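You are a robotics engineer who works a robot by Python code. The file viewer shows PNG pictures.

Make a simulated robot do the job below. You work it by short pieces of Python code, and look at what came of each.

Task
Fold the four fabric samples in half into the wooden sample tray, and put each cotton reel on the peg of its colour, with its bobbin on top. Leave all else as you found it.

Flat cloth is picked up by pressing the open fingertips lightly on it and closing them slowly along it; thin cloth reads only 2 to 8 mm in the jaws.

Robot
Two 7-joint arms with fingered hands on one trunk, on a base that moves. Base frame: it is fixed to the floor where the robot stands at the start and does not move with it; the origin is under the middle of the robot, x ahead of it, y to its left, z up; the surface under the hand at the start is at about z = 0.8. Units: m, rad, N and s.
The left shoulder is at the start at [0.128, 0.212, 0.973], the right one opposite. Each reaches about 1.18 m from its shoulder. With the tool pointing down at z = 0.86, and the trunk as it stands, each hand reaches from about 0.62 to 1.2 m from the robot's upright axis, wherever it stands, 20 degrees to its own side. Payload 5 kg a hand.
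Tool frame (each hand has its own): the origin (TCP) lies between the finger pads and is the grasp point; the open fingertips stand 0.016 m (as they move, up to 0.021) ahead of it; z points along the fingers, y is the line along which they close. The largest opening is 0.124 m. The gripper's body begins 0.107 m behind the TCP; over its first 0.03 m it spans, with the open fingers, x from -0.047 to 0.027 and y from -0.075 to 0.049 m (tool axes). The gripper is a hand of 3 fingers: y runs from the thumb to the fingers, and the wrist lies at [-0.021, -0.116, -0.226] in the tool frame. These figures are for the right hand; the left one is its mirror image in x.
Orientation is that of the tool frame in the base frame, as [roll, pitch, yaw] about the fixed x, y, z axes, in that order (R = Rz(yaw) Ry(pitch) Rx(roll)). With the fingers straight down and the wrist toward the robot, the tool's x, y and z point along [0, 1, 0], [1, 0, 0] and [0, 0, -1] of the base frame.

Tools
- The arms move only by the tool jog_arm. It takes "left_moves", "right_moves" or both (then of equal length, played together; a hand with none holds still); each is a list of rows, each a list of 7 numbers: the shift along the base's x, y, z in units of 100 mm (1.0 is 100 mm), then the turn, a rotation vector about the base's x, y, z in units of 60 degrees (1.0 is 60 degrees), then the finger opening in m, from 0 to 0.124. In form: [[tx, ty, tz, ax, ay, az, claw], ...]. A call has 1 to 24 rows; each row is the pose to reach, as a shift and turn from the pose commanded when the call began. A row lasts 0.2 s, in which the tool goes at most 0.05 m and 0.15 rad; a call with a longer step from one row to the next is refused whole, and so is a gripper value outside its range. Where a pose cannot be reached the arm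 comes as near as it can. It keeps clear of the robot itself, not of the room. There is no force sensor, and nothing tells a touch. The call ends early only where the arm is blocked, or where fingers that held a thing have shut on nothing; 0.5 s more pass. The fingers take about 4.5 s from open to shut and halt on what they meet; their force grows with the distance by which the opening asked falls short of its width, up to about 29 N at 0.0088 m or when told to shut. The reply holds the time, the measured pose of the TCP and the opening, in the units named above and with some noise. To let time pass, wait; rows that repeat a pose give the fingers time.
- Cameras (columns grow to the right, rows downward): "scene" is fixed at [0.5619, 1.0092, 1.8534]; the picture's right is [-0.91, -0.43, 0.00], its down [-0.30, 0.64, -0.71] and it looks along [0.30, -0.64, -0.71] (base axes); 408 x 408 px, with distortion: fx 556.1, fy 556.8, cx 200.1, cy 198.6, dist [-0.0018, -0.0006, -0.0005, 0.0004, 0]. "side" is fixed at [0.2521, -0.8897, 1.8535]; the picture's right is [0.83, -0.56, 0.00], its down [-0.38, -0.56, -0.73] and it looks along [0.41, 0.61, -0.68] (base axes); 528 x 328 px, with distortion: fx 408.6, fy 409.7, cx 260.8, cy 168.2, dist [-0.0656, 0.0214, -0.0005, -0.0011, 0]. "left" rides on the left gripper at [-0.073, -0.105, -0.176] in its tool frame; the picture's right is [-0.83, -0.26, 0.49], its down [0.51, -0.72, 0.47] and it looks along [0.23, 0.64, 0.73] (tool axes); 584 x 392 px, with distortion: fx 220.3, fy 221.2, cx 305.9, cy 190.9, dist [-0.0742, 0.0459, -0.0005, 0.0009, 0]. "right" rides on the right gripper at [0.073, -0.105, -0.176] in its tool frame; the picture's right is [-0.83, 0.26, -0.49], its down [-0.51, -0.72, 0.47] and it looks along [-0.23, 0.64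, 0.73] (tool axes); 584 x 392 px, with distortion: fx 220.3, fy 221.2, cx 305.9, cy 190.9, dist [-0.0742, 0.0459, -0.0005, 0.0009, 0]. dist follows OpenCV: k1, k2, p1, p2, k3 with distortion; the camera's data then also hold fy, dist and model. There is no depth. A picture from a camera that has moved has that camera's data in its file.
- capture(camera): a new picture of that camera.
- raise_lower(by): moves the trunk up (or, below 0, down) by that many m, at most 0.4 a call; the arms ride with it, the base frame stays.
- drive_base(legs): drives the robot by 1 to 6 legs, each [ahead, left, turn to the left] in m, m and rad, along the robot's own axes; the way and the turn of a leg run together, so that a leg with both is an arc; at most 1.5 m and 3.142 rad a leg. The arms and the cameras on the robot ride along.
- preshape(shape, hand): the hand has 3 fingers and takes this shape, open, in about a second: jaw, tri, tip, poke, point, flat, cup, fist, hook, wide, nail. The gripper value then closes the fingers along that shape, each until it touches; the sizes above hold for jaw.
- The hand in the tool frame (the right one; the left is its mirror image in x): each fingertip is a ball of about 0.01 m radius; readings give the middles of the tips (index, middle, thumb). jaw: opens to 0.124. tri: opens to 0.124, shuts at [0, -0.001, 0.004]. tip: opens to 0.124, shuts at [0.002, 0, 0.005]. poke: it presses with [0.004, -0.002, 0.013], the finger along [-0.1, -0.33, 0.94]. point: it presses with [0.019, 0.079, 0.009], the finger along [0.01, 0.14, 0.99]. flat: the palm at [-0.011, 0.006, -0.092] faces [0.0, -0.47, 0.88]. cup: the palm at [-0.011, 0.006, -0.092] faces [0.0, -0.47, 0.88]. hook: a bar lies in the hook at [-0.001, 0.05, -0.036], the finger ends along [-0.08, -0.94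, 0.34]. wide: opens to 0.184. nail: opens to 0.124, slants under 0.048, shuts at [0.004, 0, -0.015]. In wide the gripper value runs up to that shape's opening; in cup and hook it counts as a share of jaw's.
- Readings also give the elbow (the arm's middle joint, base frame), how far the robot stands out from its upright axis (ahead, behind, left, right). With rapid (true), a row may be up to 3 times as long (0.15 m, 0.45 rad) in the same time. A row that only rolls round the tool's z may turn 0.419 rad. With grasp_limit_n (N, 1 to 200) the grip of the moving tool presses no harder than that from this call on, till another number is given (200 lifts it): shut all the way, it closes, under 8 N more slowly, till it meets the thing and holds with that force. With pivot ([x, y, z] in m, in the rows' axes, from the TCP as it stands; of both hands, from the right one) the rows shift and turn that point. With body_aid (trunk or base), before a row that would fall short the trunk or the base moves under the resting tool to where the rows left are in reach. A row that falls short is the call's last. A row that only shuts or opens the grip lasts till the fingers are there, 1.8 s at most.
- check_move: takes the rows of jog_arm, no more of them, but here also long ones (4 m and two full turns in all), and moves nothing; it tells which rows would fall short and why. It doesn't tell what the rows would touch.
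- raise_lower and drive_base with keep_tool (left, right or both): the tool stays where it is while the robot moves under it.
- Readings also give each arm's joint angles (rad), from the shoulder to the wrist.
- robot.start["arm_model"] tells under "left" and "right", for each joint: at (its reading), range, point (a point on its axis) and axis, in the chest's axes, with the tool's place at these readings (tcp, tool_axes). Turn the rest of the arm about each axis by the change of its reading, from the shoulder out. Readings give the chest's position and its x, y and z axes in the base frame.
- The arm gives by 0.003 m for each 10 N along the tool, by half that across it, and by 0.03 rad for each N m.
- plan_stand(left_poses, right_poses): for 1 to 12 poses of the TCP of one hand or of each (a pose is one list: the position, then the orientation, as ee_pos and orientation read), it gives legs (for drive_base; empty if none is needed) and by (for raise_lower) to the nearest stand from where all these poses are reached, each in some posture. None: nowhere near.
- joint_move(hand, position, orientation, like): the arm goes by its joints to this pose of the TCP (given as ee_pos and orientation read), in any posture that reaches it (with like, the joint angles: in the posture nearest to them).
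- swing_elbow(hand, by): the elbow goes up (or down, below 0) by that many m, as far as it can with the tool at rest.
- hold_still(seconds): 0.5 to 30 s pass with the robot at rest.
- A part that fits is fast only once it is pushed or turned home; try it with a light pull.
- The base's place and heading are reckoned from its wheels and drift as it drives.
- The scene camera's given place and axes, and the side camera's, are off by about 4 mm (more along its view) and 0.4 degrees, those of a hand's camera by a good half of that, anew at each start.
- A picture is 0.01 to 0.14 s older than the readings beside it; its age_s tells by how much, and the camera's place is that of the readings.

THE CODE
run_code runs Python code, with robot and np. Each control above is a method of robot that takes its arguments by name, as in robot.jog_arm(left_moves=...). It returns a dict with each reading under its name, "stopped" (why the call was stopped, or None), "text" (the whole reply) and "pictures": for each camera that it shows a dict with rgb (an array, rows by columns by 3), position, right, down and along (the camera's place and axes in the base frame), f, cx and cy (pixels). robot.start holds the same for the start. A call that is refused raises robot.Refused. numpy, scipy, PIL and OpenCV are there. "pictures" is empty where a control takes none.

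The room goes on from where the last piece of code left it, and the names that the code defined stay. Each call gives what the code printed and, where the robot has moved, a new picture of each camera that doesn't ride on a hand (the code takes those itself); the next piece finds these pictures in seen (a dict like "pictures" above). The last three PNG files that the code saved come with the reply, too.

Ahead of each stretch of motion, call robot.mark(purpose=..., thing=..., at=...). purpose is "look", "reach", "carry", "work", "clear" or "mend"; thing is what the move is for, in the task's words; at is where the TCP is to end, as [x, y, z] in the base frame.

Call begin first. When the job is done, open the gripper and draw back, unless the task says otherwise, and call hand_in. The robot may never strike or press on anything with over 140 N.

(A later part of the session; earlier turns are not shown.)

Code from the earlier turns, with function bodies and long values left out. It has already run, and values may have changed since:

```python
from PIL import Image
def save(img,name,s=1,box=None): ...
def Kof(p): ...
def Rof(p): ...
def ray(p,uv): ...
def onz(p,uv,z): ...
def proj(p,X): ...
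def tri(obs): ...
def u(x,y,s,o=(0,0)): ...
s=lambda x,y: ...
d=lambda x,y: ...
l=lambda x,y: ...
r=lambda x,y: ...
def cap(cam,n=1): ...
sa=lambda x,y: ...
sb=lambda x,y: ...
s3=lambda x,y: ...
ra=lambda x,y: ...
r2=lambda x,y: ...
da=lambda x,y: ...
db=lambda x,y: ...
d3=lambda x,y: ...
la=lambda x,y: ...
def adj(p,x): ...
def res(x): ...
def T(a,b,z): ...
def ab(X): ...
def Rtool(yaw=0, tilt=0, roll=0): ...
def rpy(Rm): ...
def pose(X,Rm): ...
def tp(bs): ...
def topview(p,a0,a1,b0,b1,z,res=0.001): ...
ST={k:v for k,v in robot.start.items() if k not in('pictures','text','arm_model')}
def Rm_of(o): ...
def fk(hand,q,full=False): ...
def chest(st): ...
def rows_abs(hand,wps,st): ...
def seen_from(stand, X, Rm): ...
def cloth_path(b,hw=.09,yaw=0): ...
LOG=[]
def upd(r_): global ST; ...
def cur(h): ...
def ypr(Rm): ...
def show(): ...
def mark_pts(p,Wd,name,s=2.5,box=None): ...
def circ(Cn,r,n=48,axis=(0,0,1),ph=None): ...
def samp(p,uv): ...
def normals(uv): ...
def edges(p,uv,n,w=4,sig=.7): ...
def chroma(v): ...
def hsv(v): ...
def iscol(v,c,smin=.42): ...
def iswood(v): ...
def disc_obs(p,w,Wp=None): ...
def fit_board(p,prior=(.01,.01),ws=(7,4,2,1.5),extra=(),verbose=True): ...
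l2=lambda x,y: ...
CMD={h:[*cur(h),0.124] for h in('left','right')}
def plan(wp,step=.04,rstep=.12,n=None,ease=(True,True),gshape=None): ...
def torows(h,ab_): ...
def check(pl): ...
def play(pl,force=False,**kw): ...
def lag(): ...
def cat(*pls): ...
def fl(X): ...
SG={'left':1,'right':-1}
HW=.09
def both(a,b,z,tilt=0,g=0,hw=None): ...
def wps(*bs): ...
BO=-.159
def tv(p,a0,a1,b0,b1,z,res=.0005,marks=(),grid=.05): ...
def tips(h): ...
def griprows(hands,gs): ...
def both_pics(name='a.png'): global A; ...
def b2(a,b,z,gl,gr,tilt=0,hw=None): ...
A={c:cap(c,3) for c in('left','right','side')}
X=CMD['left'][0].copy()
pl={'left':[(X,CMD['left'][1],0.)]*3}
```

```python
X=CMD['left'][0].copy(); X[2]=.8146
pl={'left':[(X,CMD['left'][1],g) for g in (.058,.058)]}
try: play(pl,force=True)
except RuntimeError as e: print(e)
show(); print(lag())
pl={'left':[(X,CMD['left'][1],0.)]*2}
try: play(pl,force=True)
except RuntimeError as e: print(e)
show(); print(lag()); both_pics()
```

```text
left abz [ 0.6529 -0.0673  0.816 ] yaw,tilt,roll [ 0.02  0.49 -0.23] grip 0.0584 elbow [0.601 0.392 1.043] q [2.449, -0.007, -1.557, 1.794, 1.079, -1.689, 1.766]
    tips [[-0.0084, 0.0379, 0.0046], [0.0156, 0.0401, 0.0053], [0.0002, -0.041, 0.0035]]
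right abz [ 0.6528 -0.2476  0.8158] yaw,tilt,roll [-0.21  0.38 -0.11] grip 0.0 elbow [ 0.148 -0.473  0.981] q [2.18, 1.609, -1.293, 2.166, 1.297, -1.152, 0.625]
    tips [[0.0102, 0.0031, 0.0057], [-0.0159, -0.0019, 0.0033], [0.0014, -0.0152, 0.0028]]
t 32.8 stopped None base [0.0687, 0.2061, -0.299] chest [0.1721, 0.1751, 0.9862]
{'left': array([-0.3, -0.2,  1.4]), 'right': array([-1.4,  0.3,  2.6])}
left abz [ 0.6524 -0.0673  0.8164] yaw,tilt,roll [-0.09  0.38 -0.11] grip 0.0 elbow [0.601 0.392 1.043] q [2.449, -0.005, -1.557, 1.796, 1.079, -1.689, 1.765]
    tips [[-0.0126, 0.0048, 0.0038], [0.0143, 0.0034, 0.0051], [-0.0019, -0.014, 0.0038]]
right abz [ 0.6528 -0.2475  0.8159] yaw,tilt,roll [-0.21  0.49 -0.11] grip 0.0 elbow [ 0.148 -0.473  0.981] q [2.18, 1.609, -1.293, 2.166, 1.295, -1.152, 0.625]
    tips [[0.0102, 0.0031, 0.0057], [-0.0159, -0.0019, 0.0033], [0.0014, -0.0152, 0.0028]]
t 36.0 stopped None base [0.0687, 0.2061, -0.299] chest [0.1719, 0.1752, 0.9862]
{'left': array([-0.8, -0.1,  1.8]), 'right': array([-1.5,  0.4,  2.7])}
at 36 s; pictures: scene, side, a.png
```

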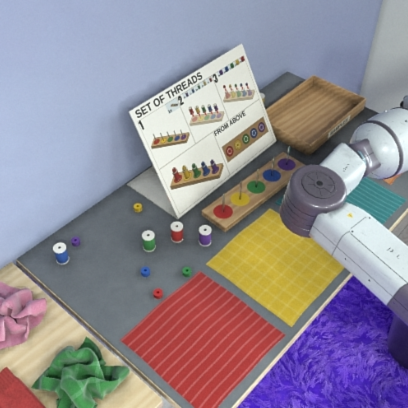

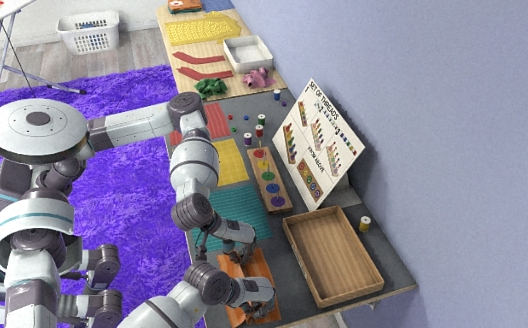

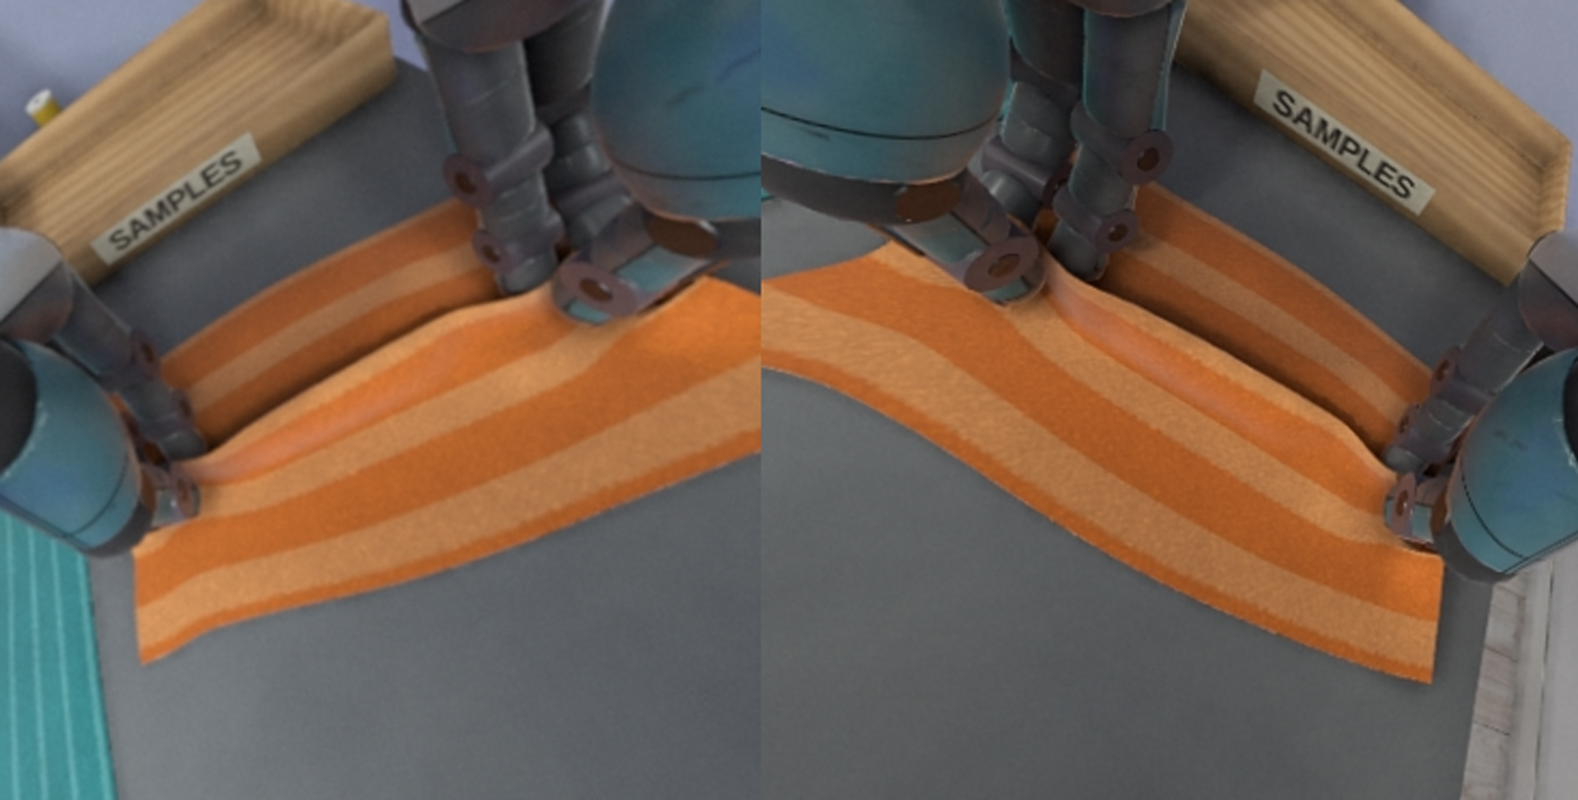

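```python
robot.mark(purpose='work',thing='orange fabric sample (fold in half)',at=fl(T(.66,BO-HW,.93)))
for h in SG: CMD[h][2]=0.
pl=plan(wps(both(.653,BO+.002,.87,.5)),n=7)
try: play(pl)
except RuntimeError as e: print(e)
show(); print(lag()); both_pics()
save(cap('side')['rgb'],'c.png',7,(190,170,400,328))
```

```text
left abz [ 0.6536 -0.0678  0.8692] yaw,tilt,roll [-0.09  0.61 -0.17] grip 0.0 elbow [0.595 0.393 1.072] q [2.503, -0.005, -1.494, 1.773, 1.134, -1.723, 1.723]
    tips [[-0.0122, 0.0044, 0.0041], [0.0142, 0.0031, 0.0054], [-0.002, -0.013, 0.0039]]
right abz [ 0.6528 -0.2463  0.8703] yaw,tilt,roll [-0.09  0.49  0.17] grip 0.0 elbow [ 0.158 -0.472  0.984] q [2.224, 1.585, -1.208, 2.143, 1.374, -1.258, 0.597]
    tips [[0.0102, 0.0031, 0.0057], [-0.0159, -0.0019, 0.0033], [0.0012, -0.0138, 0.0023]]
t 37.8 stopped None base [0.0687, 0.2061, -0.299] chest [0.1726, 0.1748, 0.9864]
{'left': array([ 0.6, -0.8, -0.8]), 'right': array([-0.2,  0.7,  0.3])}
at 38 s; pictures: scene, side, a.png, c.png
```

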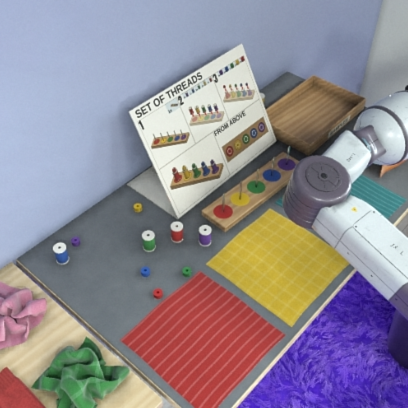

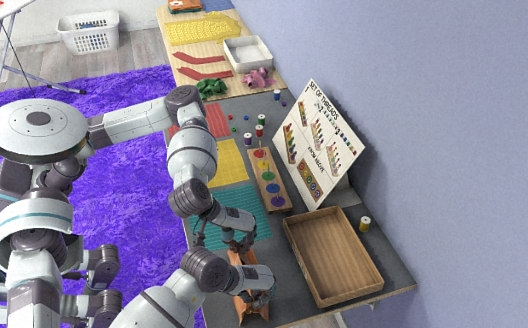

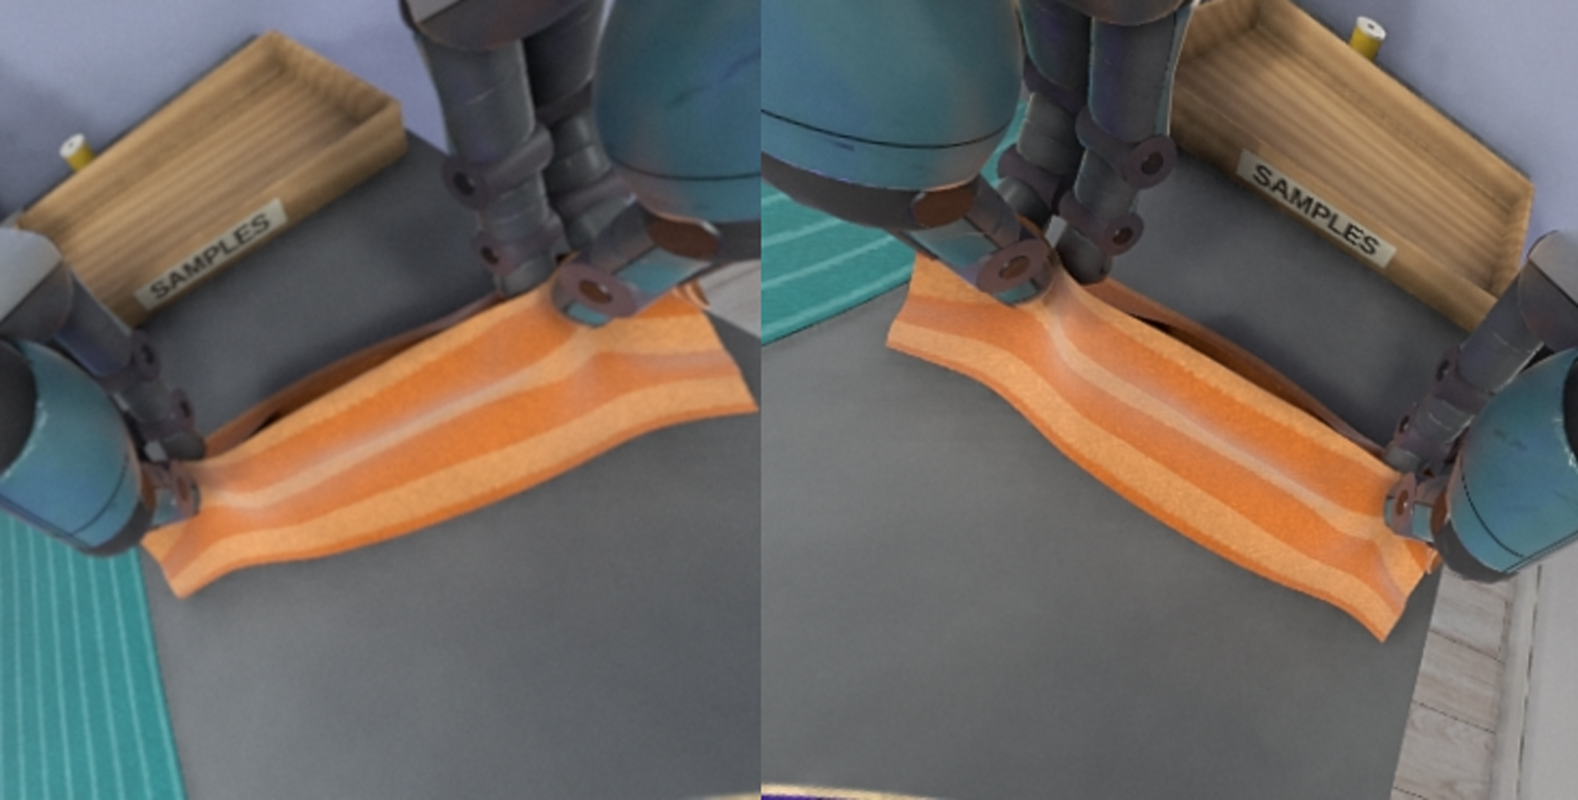

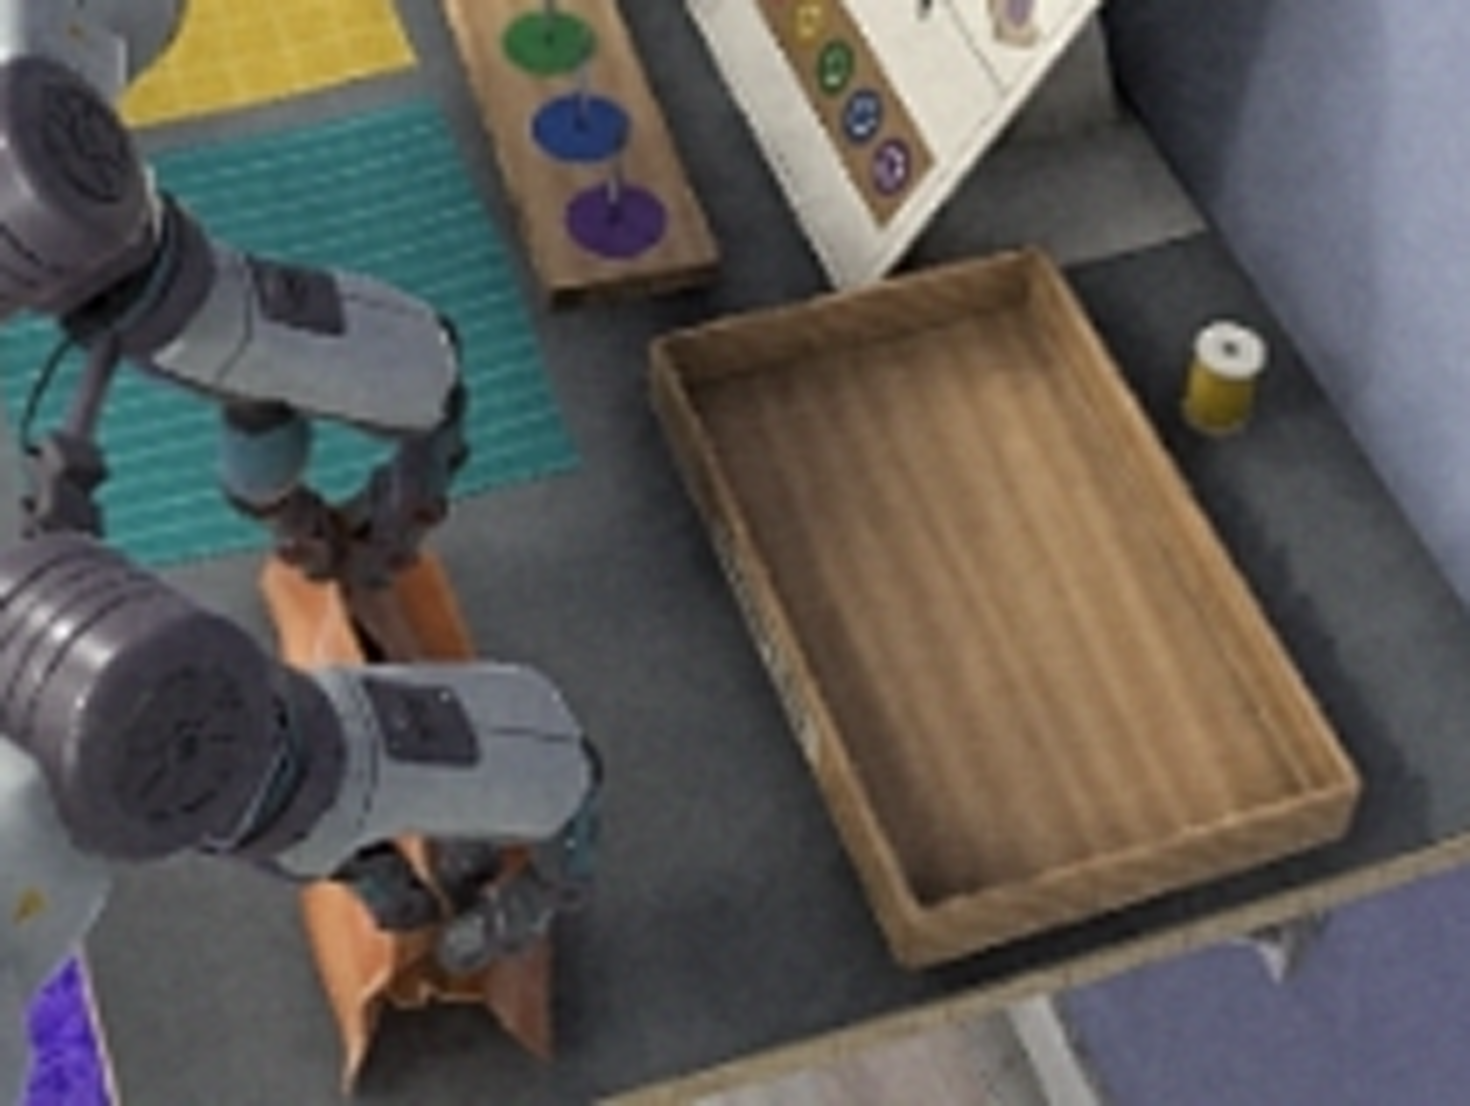

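```python
robot.mark(purpose='mend',thing='orange fabric sample (spread it flat again)',at=fl(T(.653,BO-HW,.816)))
pl=plan(wps(both(.653,BO+.002,.8155,.5)),n=6)
try: play(pl)
except RuntimeError as e: print(e)
show(); print(lag()); both_pics()
save(cap('side')['rgb'],'c.png',10,(205,225,325,328))
```

```text
left abz [ 0.6537 -0.0673  0.8175] yaw,tilt,roll [-0.03  0.61 -0.23] grip 0.0 elbow [0.601 0.393 1.045] q [2.45, -0.005, -1.557, 1.796, 1.077, -1.689, 1.766]
    tips [[-0.0122, 0.0044, 0.0041], [0.0142, 0.0031, 0.0054], [-0.002, -0.013, 0.0039]]
right abz [ 0.6526 -0.2459  0.8171] yaw,tilt,roll [-0.21  0.61  0.11] grip 0.0 elbow [ 0.147 -0.473  0.981] q [2.145, 1.611, -1.257, 2.169, 1.299, -1.15, 0.628]
    tips [[0.0102, 0.0031, 0.0057], [-0.0159, -0.0019, 0.0033], [0.0012, -0.0138, 0.0023]]
t 39.5 stopped None base [0.0687, 0.2061, -0.299] chest [0.1723, 0.1751, 0.9862]
{'left': array([ 0.7, -0.3,  2. ]), 'right': array([-0.4,  1.1,  1.6])}
at 40 s; pictures: scene, side, a.png, c.png
```

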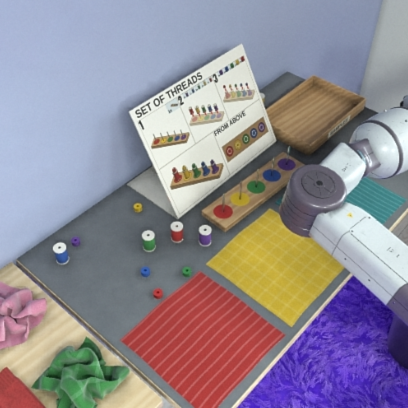

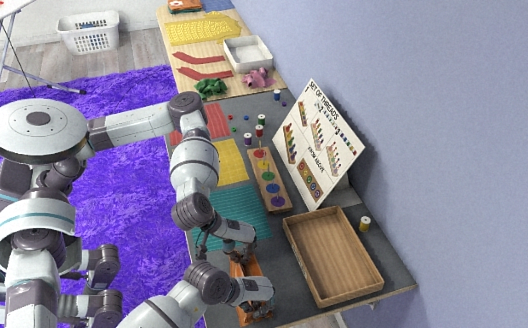

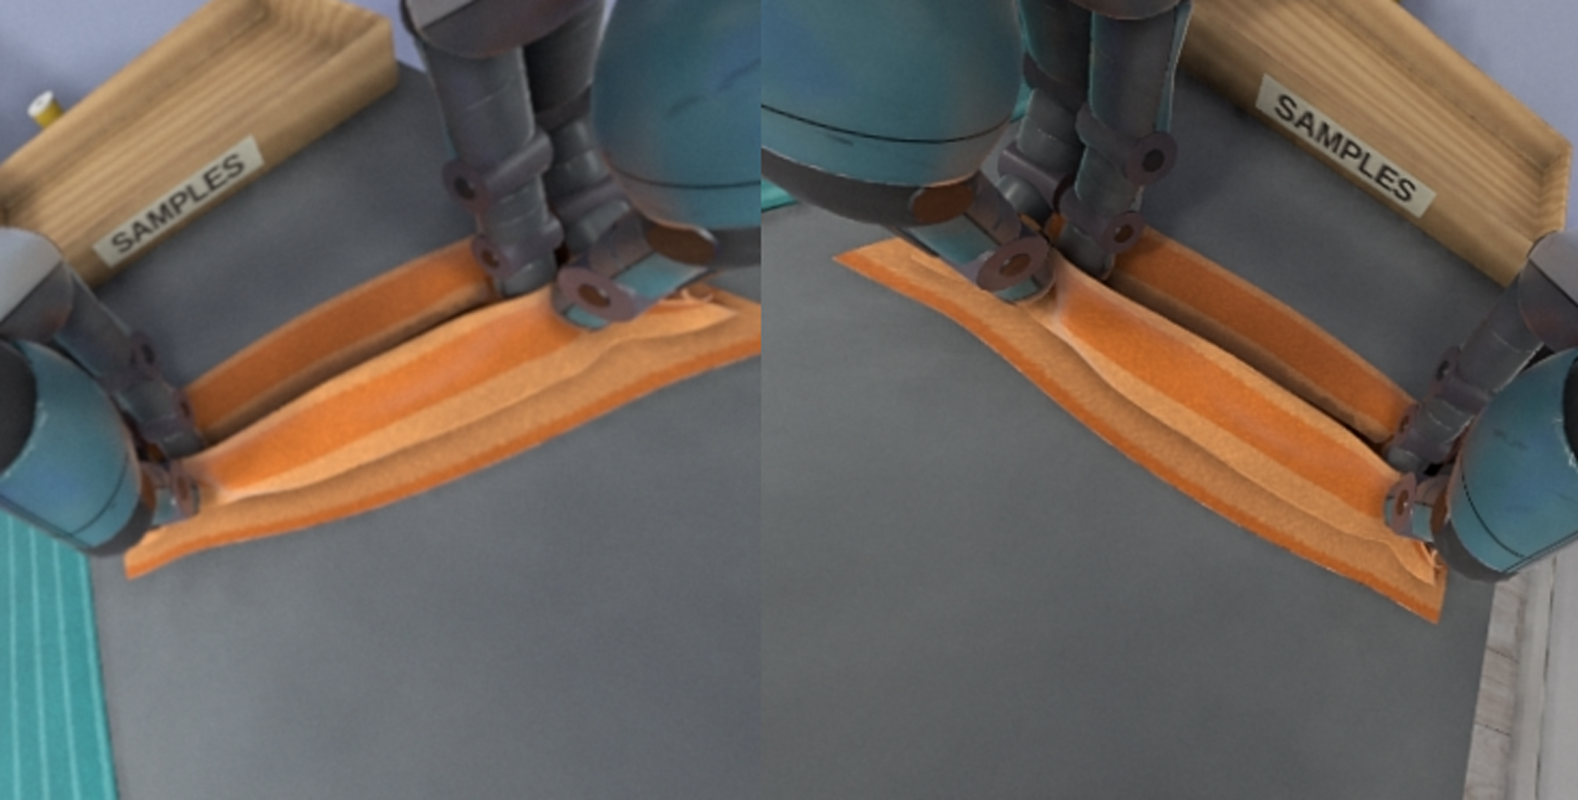

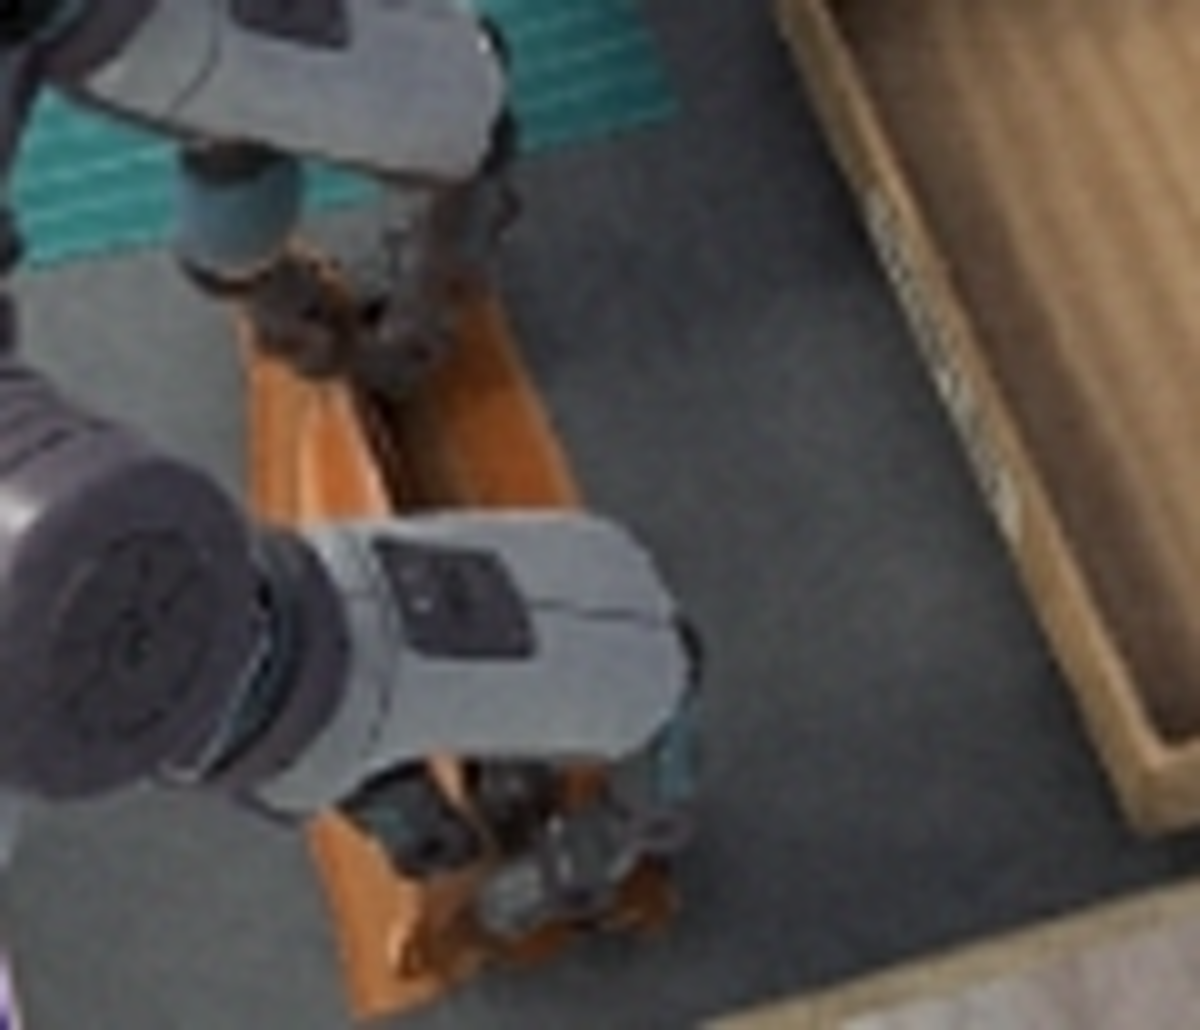

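```python
pl=griprows(SG,[.07,.07])
try: play(pl,force=True)
except RuntimeError as e: print(e)
show(); print(lag()); both_pics()
save(cap('side')['rgb'],'c.png',10,(205,225,325,328))
```

```text
left abz [ 0.6537 -0.0674  0.8154] yaw,tilt,roll [-0.03  0.61 -0.11] grip 0.0353 elbow [0.601 0.392 1.044] q [2.45, -0.005, -1.559, 1.796, 1.077, -1.689, 1.766]
    tips [[-0.0079, 0.0186, 0.0042], [0.016, 0.0325, 0.0057], [0.0004, -0.0248, 0.0029]]
right abz [ 0.6531 -0.2464  0.8155] yaw,tilt,roll [-0.09  0.61  0.  ] grip 0.0357 elbow [ 0.146 -0.473  0.981] q [2.143, 1.611, -1.257, 2.169, 1.297, -1.148, 0.628]
    tips [[0.0083, 0.024, 0.0034], [-0.0161, 0.0287, 0.0044], [-0.0004, -0.0242, 0.0037]]
t 41.8 stopped None base [0.0687, 0.2061, -0.299] chest [0.1727, 0.1746, 0.986]
{'left': array([ 0.7, -0.4, -0.1]), 'right': array([0.1, 0.6, 0. ])}
at 42 s; pictures: scene, side, a.png, c.png
```

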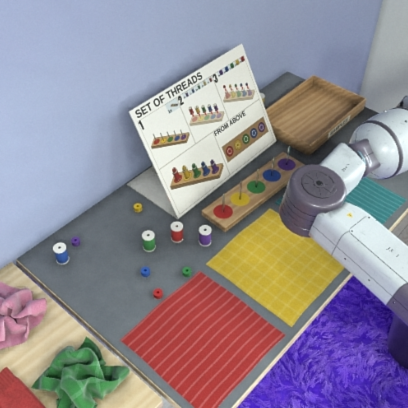

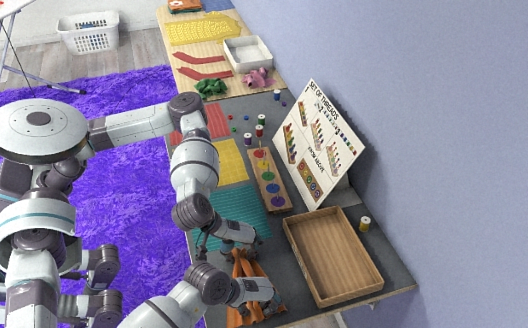

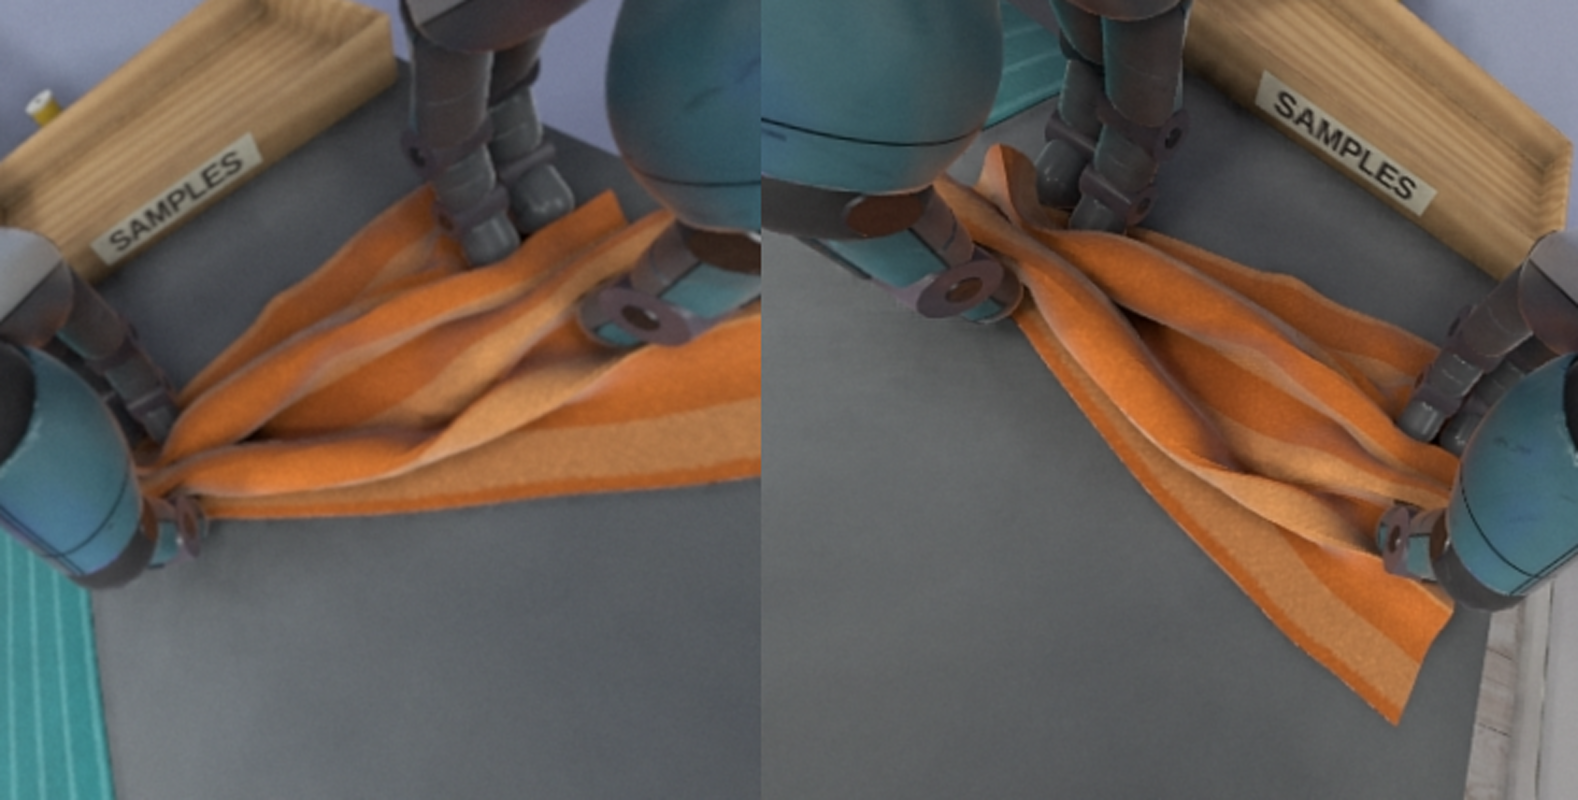

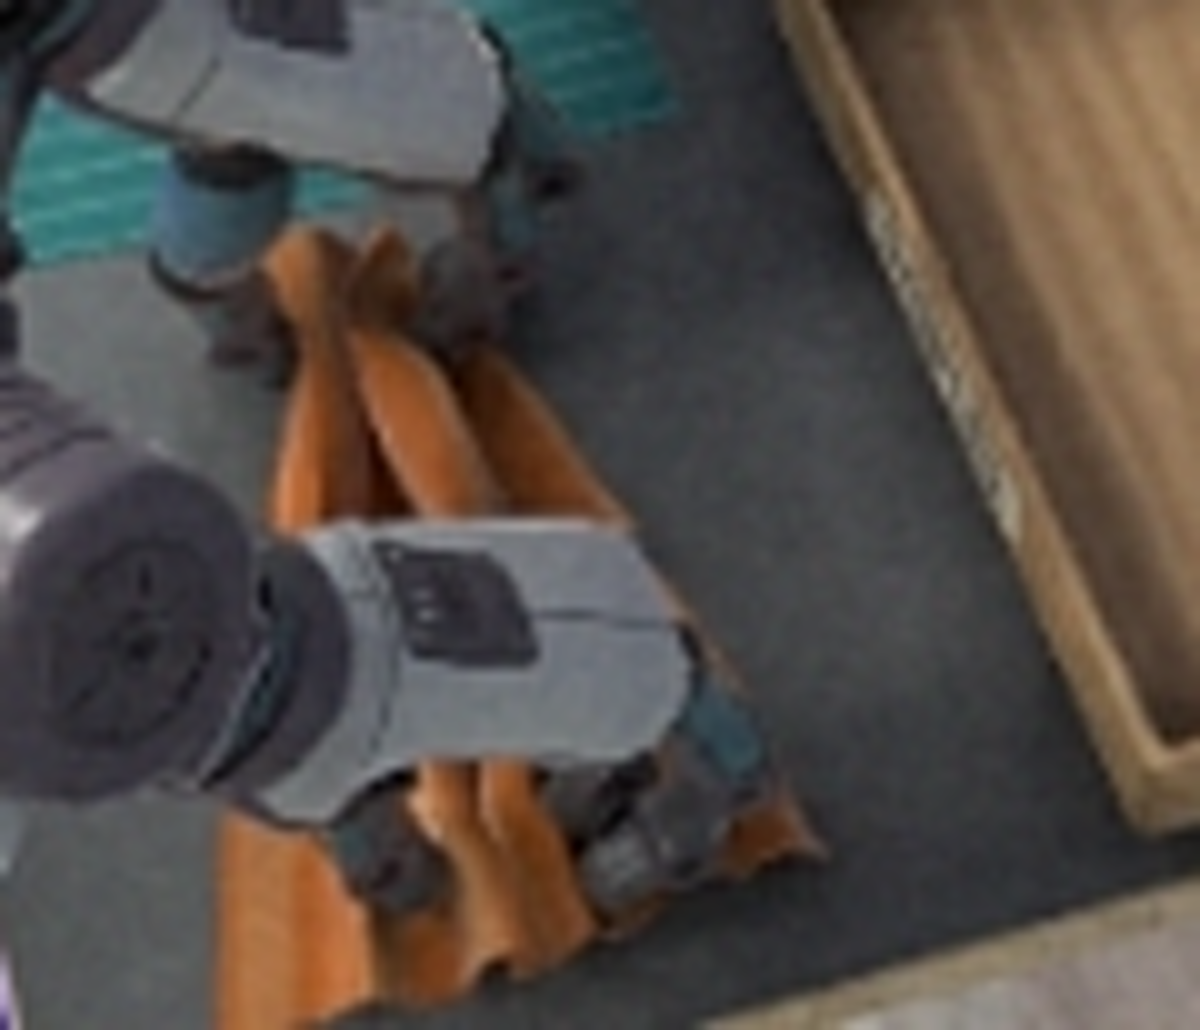

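```python
for h in SG: CMD[h][2]=.07
pl=plan(wps(both(.653,BO+.002,.86,.5,.07),both(.63,BO+.002,.89,.5,.07)),n=6)
try: play(pl)
except RuntimeError as e: print(e)
show(); print(lag()); both_pics()
save(cap('side')['rgb'],'c.png',10,(205,225,325,328))
Image.fromarray(np.hstack([tv(A[c],.49,.83,-.33,.0,.8035) for c in('left','right')])).save('b.png')
```

```text
left abz [ 0.6312 -0.0674  0.8895] yaw,tilt,roll [-0.03  0.61 -0.11] grip 0.0672 elbow [0.593 0.389 1.083] q [2.52, -0.014, -1.463, 1.803, 1.164, -1.766, 1.749]
    tips [[-0.0083, 0.0441, 0.005], [0.0161, 0.0443, 0.0051], [0.0, -0.0443, 0.0032]]
right abz [ 0.6294 -0.2461  0.8898] yaw,tilt,roll [-0.21  0.61  0.11] grip 0.0672 elbow [ 0.139 -0.473  0.989] q [2.203, 1.623, -1.138, 2.178, 1.412, -1.292, 0.593]
    tips [[0.0085, 0.0441, 0.0047], [-0.0153, 0.0436, 0.0054], [0.0, -0.0452, 0.0043]]
t 43.8 stopped None base [0.0687, 0.2061, -0.299] chest [0.1726, 0.1748, 0.9877]
{'left': array([ 1.2, -0.4, -0.5]), 'right': array([-0.6,  0.9, -0.2])}
at 44 s; pictures: scene, side, a.png, c.png, b.png
```

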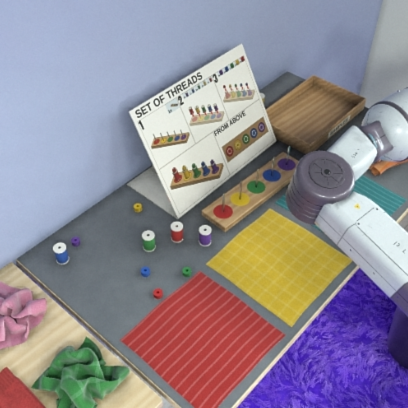

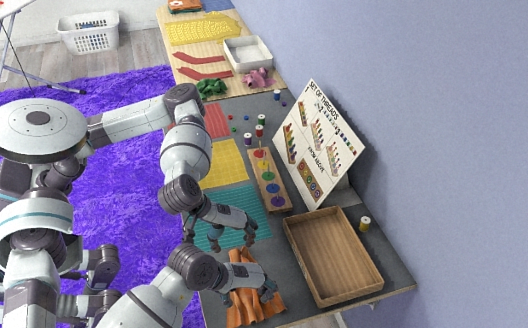

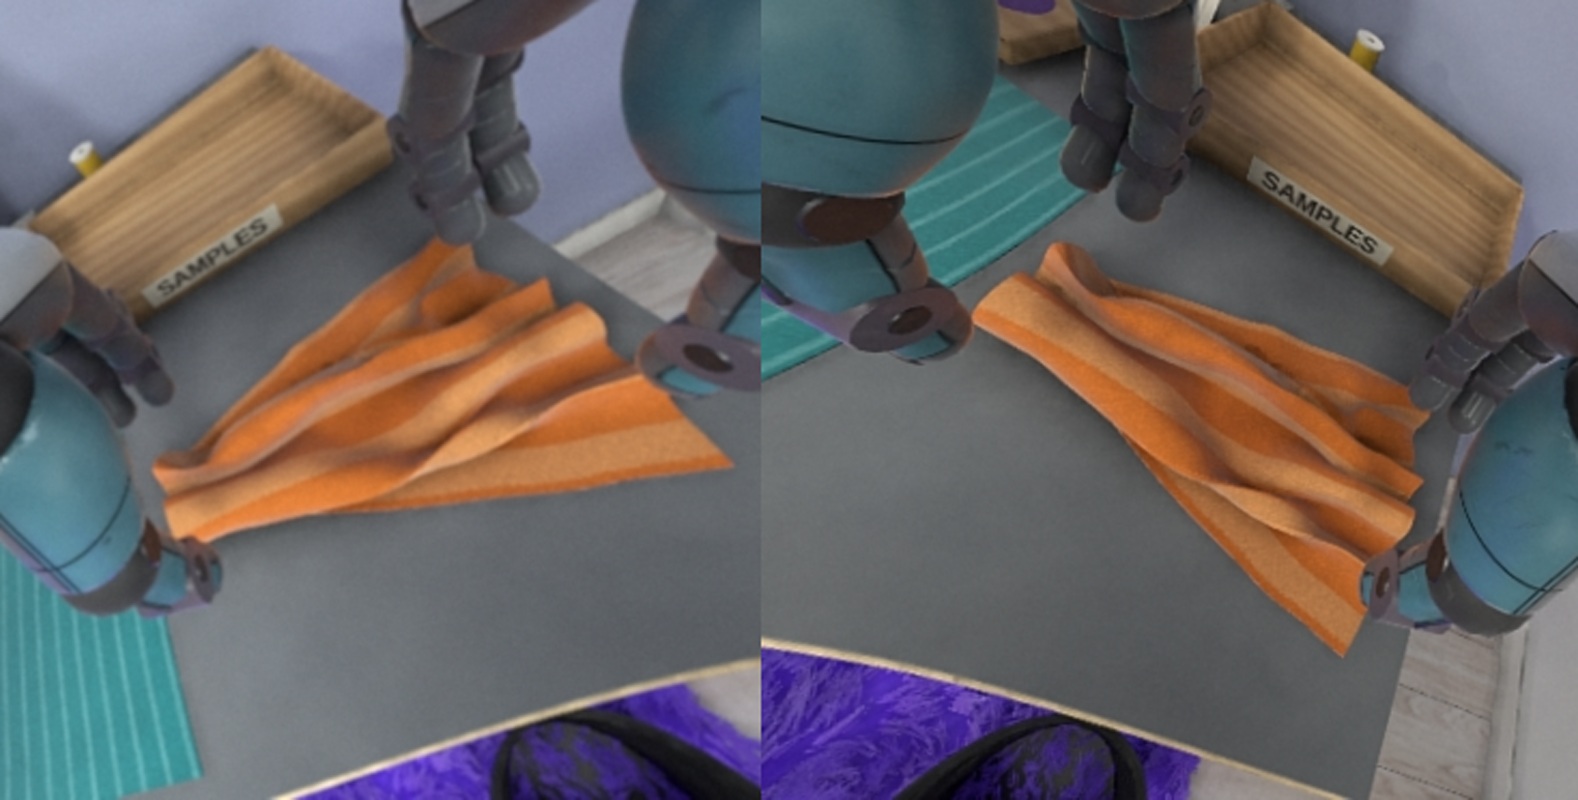

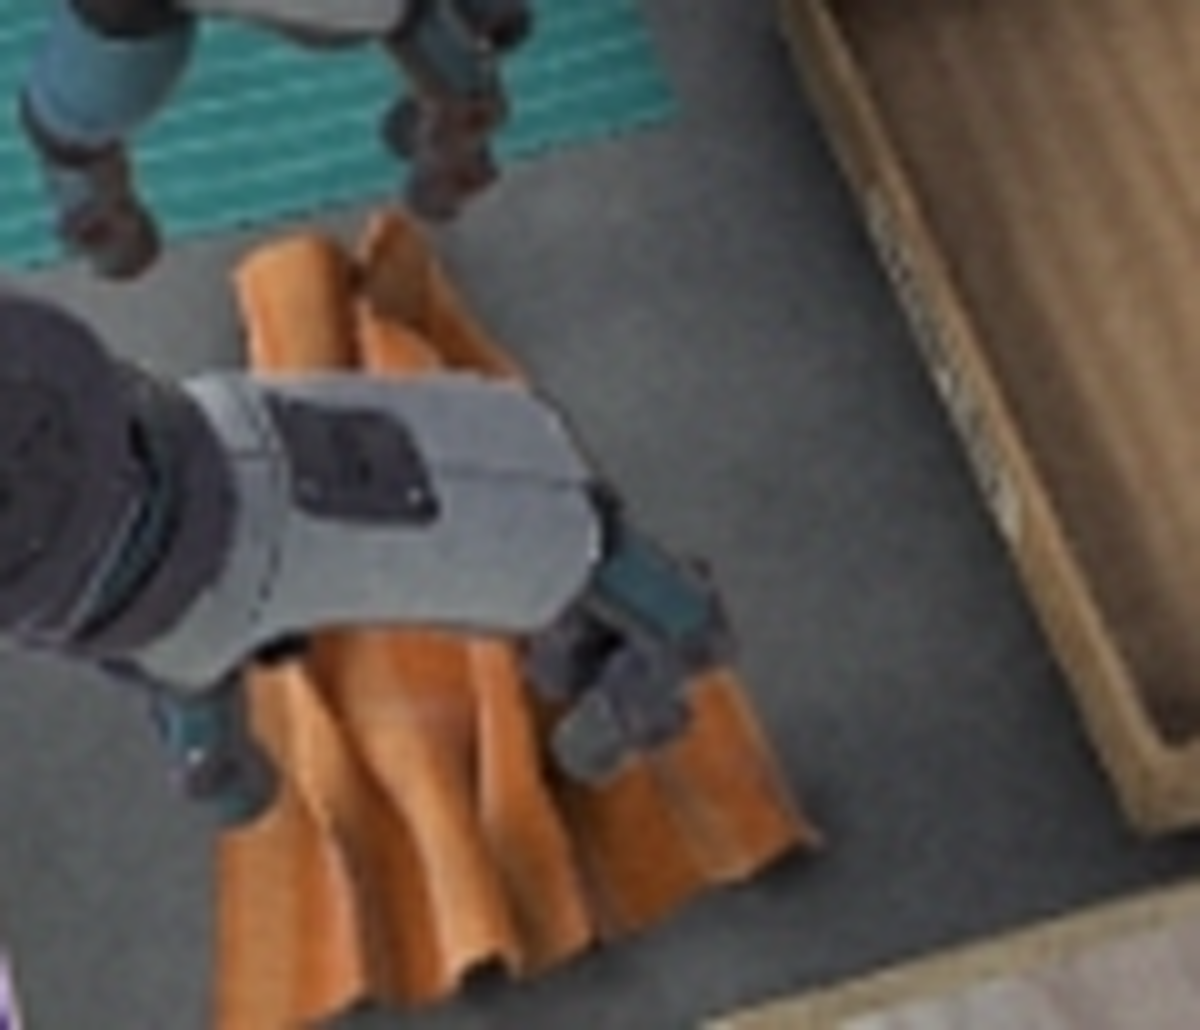

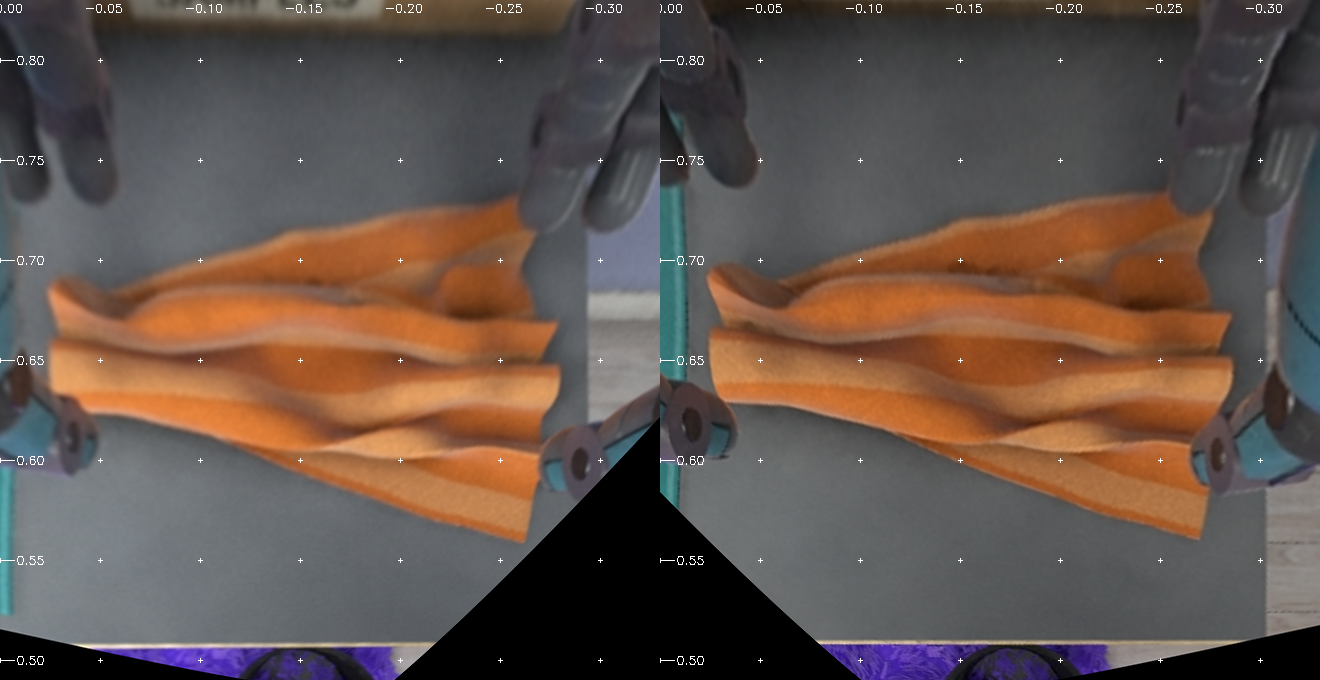

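```python
ZC=.8109   # height of a fingertip's middle when it just touches cloth on the table
def tip_at(h,i,a,b,z,Rm,g):
    y=g/2+.011; sx=-1 if h=='left' else 1
    t=[np.array([sx*.0085,y,.005]),np.array([-sx*.016,y,.005]),np.array([0,-y,.0036])][i]
    return (T(a,b,z)-Rm@t,Rm,g)
Rt=Rtool(0,12); g=.067
rr=(T(.62,-.35,.88),Rtool(0,.5),g)
p1=plan({'left':[tip_at('left',2,.592,-.15,.85,Rt,g),tip_at('left',2,.594,-.172,.825,Rt,g),tip_at('left',2,.594,-.172,ZC-.0015,Rt,g)],'right':[(T(.62,-.335,.885),Rtool(0,.5),g),rr,rr]},step=.022)
print(len(p1['left']),check(p1))
p2=plan({'left':[tip_at('left',2,.532,-.172,ZC-.0015,Rt,g)],'right':[rr]},n=2)
print(check({h:p1[h]+p2[h][-1:] for h in SG}))
robot.mark(purpose='mend',thing='orange fabric sample (draw its near edge straight)',at=fl(p2['left'][-1][0]))
play(p1); show(); print(lag()); both_pics()
```

```text
9 every row is in reach
every row is in reach
left abz [ 0.6362 -0.1728  0.8247] yaw,tilt,roll [ 0.08 11.89  0.  ] grip 0.0679 elbow [0.572 0.277 1.074] q [2.538, -0.251, -1.637, 1.642, 0.977, -1.7, 1.873]
    tips [[-0.0083, 0.0441, 0.005], [0.0151, 0.0441, 0.0047], [0.0004, -0.0441, 0.0026]]
right abz [ 0.6194 -0.3492  0.8802] yaw,tilt,roll [-0.21  0.49  0.  ] grip 0.0683 elbow [ 0.087 -0.471  0.985] q [2.255, 1.735, -1.227, 2.033, 1.504, -1.211, 0.337]
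    tips [[0.0085, 0.0441, 0.0047], [-0.0153, 0.0436, 0.0054], [0.0, -0.0444, 0.0045]]
t 46.0 stopped None base [0.0686, 0.2061, -0.299] chest [0.1731, 0.175, 0.984]
{'left': array([-0.5, -0.8,  2.5]), 'right': array([-0.6,  0.8,  0.2])}
at 46 s; pictures: scene, side, a.png
```

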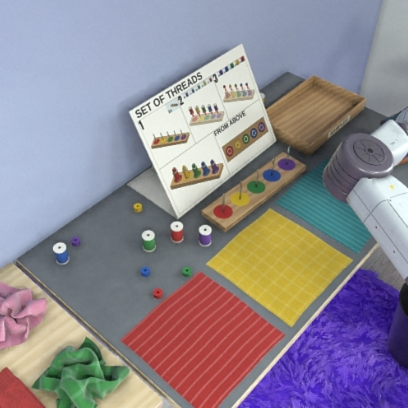

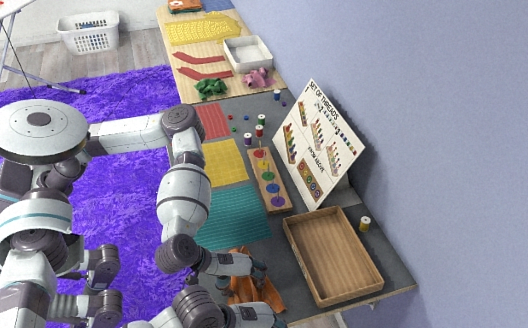

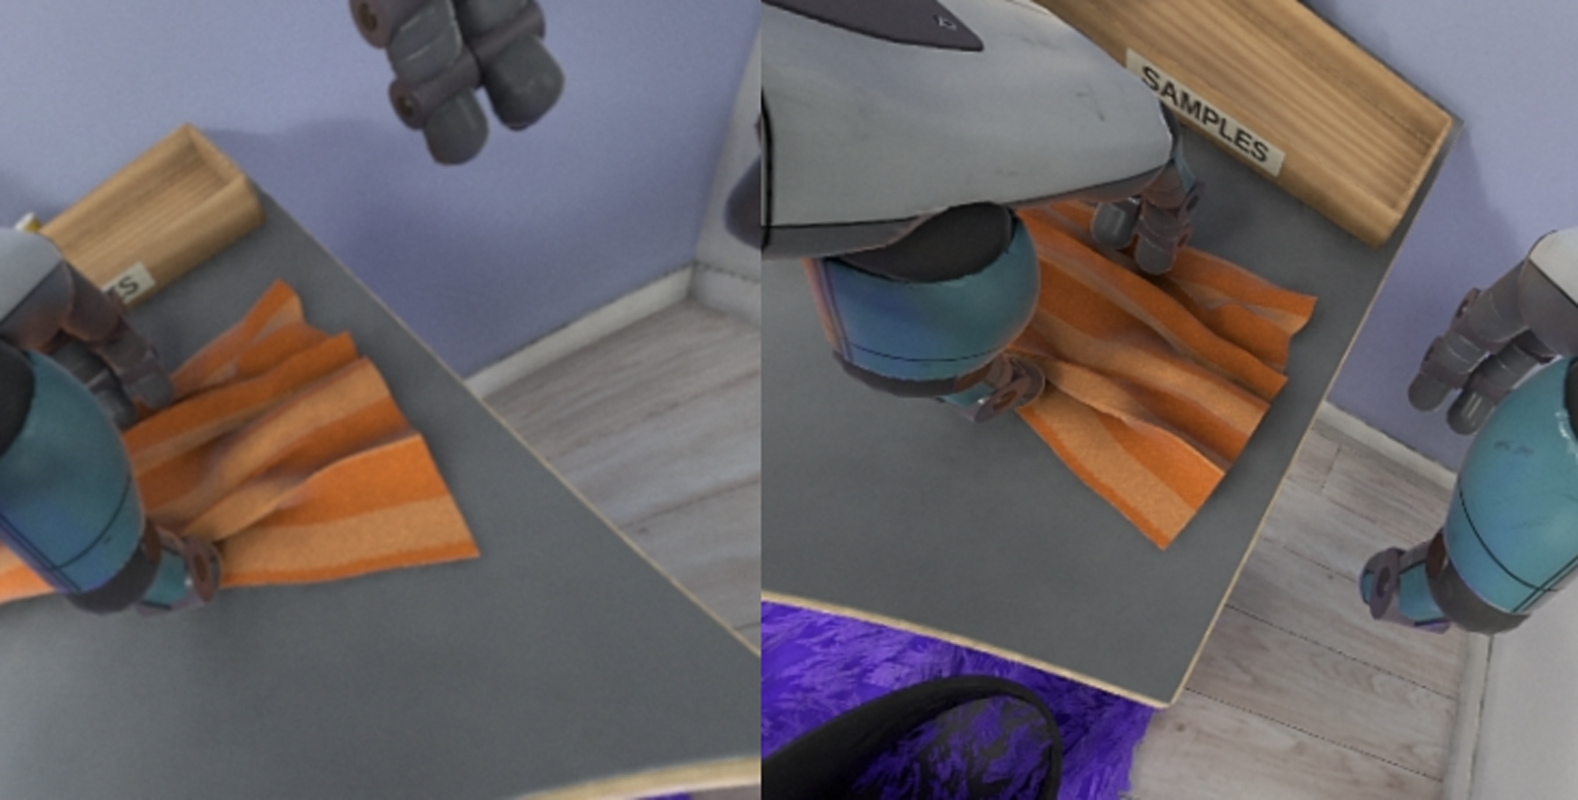

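```python
p2=plan({'left':[tip_at('left',2,.585,-.172,ZC-.0002,Rt,g),tip_at('left',2,.532,-.172,ZC-.0002,Rt,g)]},n=7)
play(p2); show(); print(lag()); both_pics()
Image.fromarray(np.hstack([tv(A[c],.49,.83,-.33,.0,.8035) for c in('left','right')])).save('b.png')
save(cap('side')['rgb'],'c.png',10,(195,225,315,328))
```

```text
left abz [ 0.5762 -0.172   0.8248] yaw,tilt,roll [ 0.19 12.01 -0.11] grip 0.0683 elbow [0.565 0.263 1.08 ] q [2.541, -0.284, -1.62, 1.735, 1.002, -1.784, 1.974]
    tips [[-0.0083, 0.0441, 0.005], [0.0151, 0.0441, 0.0047], [0.0004, -0.0463, 0.0029]]
right abz [ 0.6199 -0.3493  0.88  ] yaw,tilt,roll [-0.21  0.49  0.  ] grip 0.0683 elbow [ 0.086 -0.471  0.988] q [2.251, 1.735, -1.234, 2.033, 1.501, -1.204, 0.339]
    tips [[0.0085, 0.0441, 0.0047], [-0.0153, 0.0436, 0.0054], [0.0, -0.0444, 0.0045]]
t 47.8 stopped None base [0.0687, 0.206, -0.299] chest [0.1726, 0.175, 0.9876]
{'left': array([1.5, 0. , 1.3]), 'right': array([-0.1,  0.7,  0. ])}
at 48 s; pictures: scene, side, a.png, b.png, c.png
```

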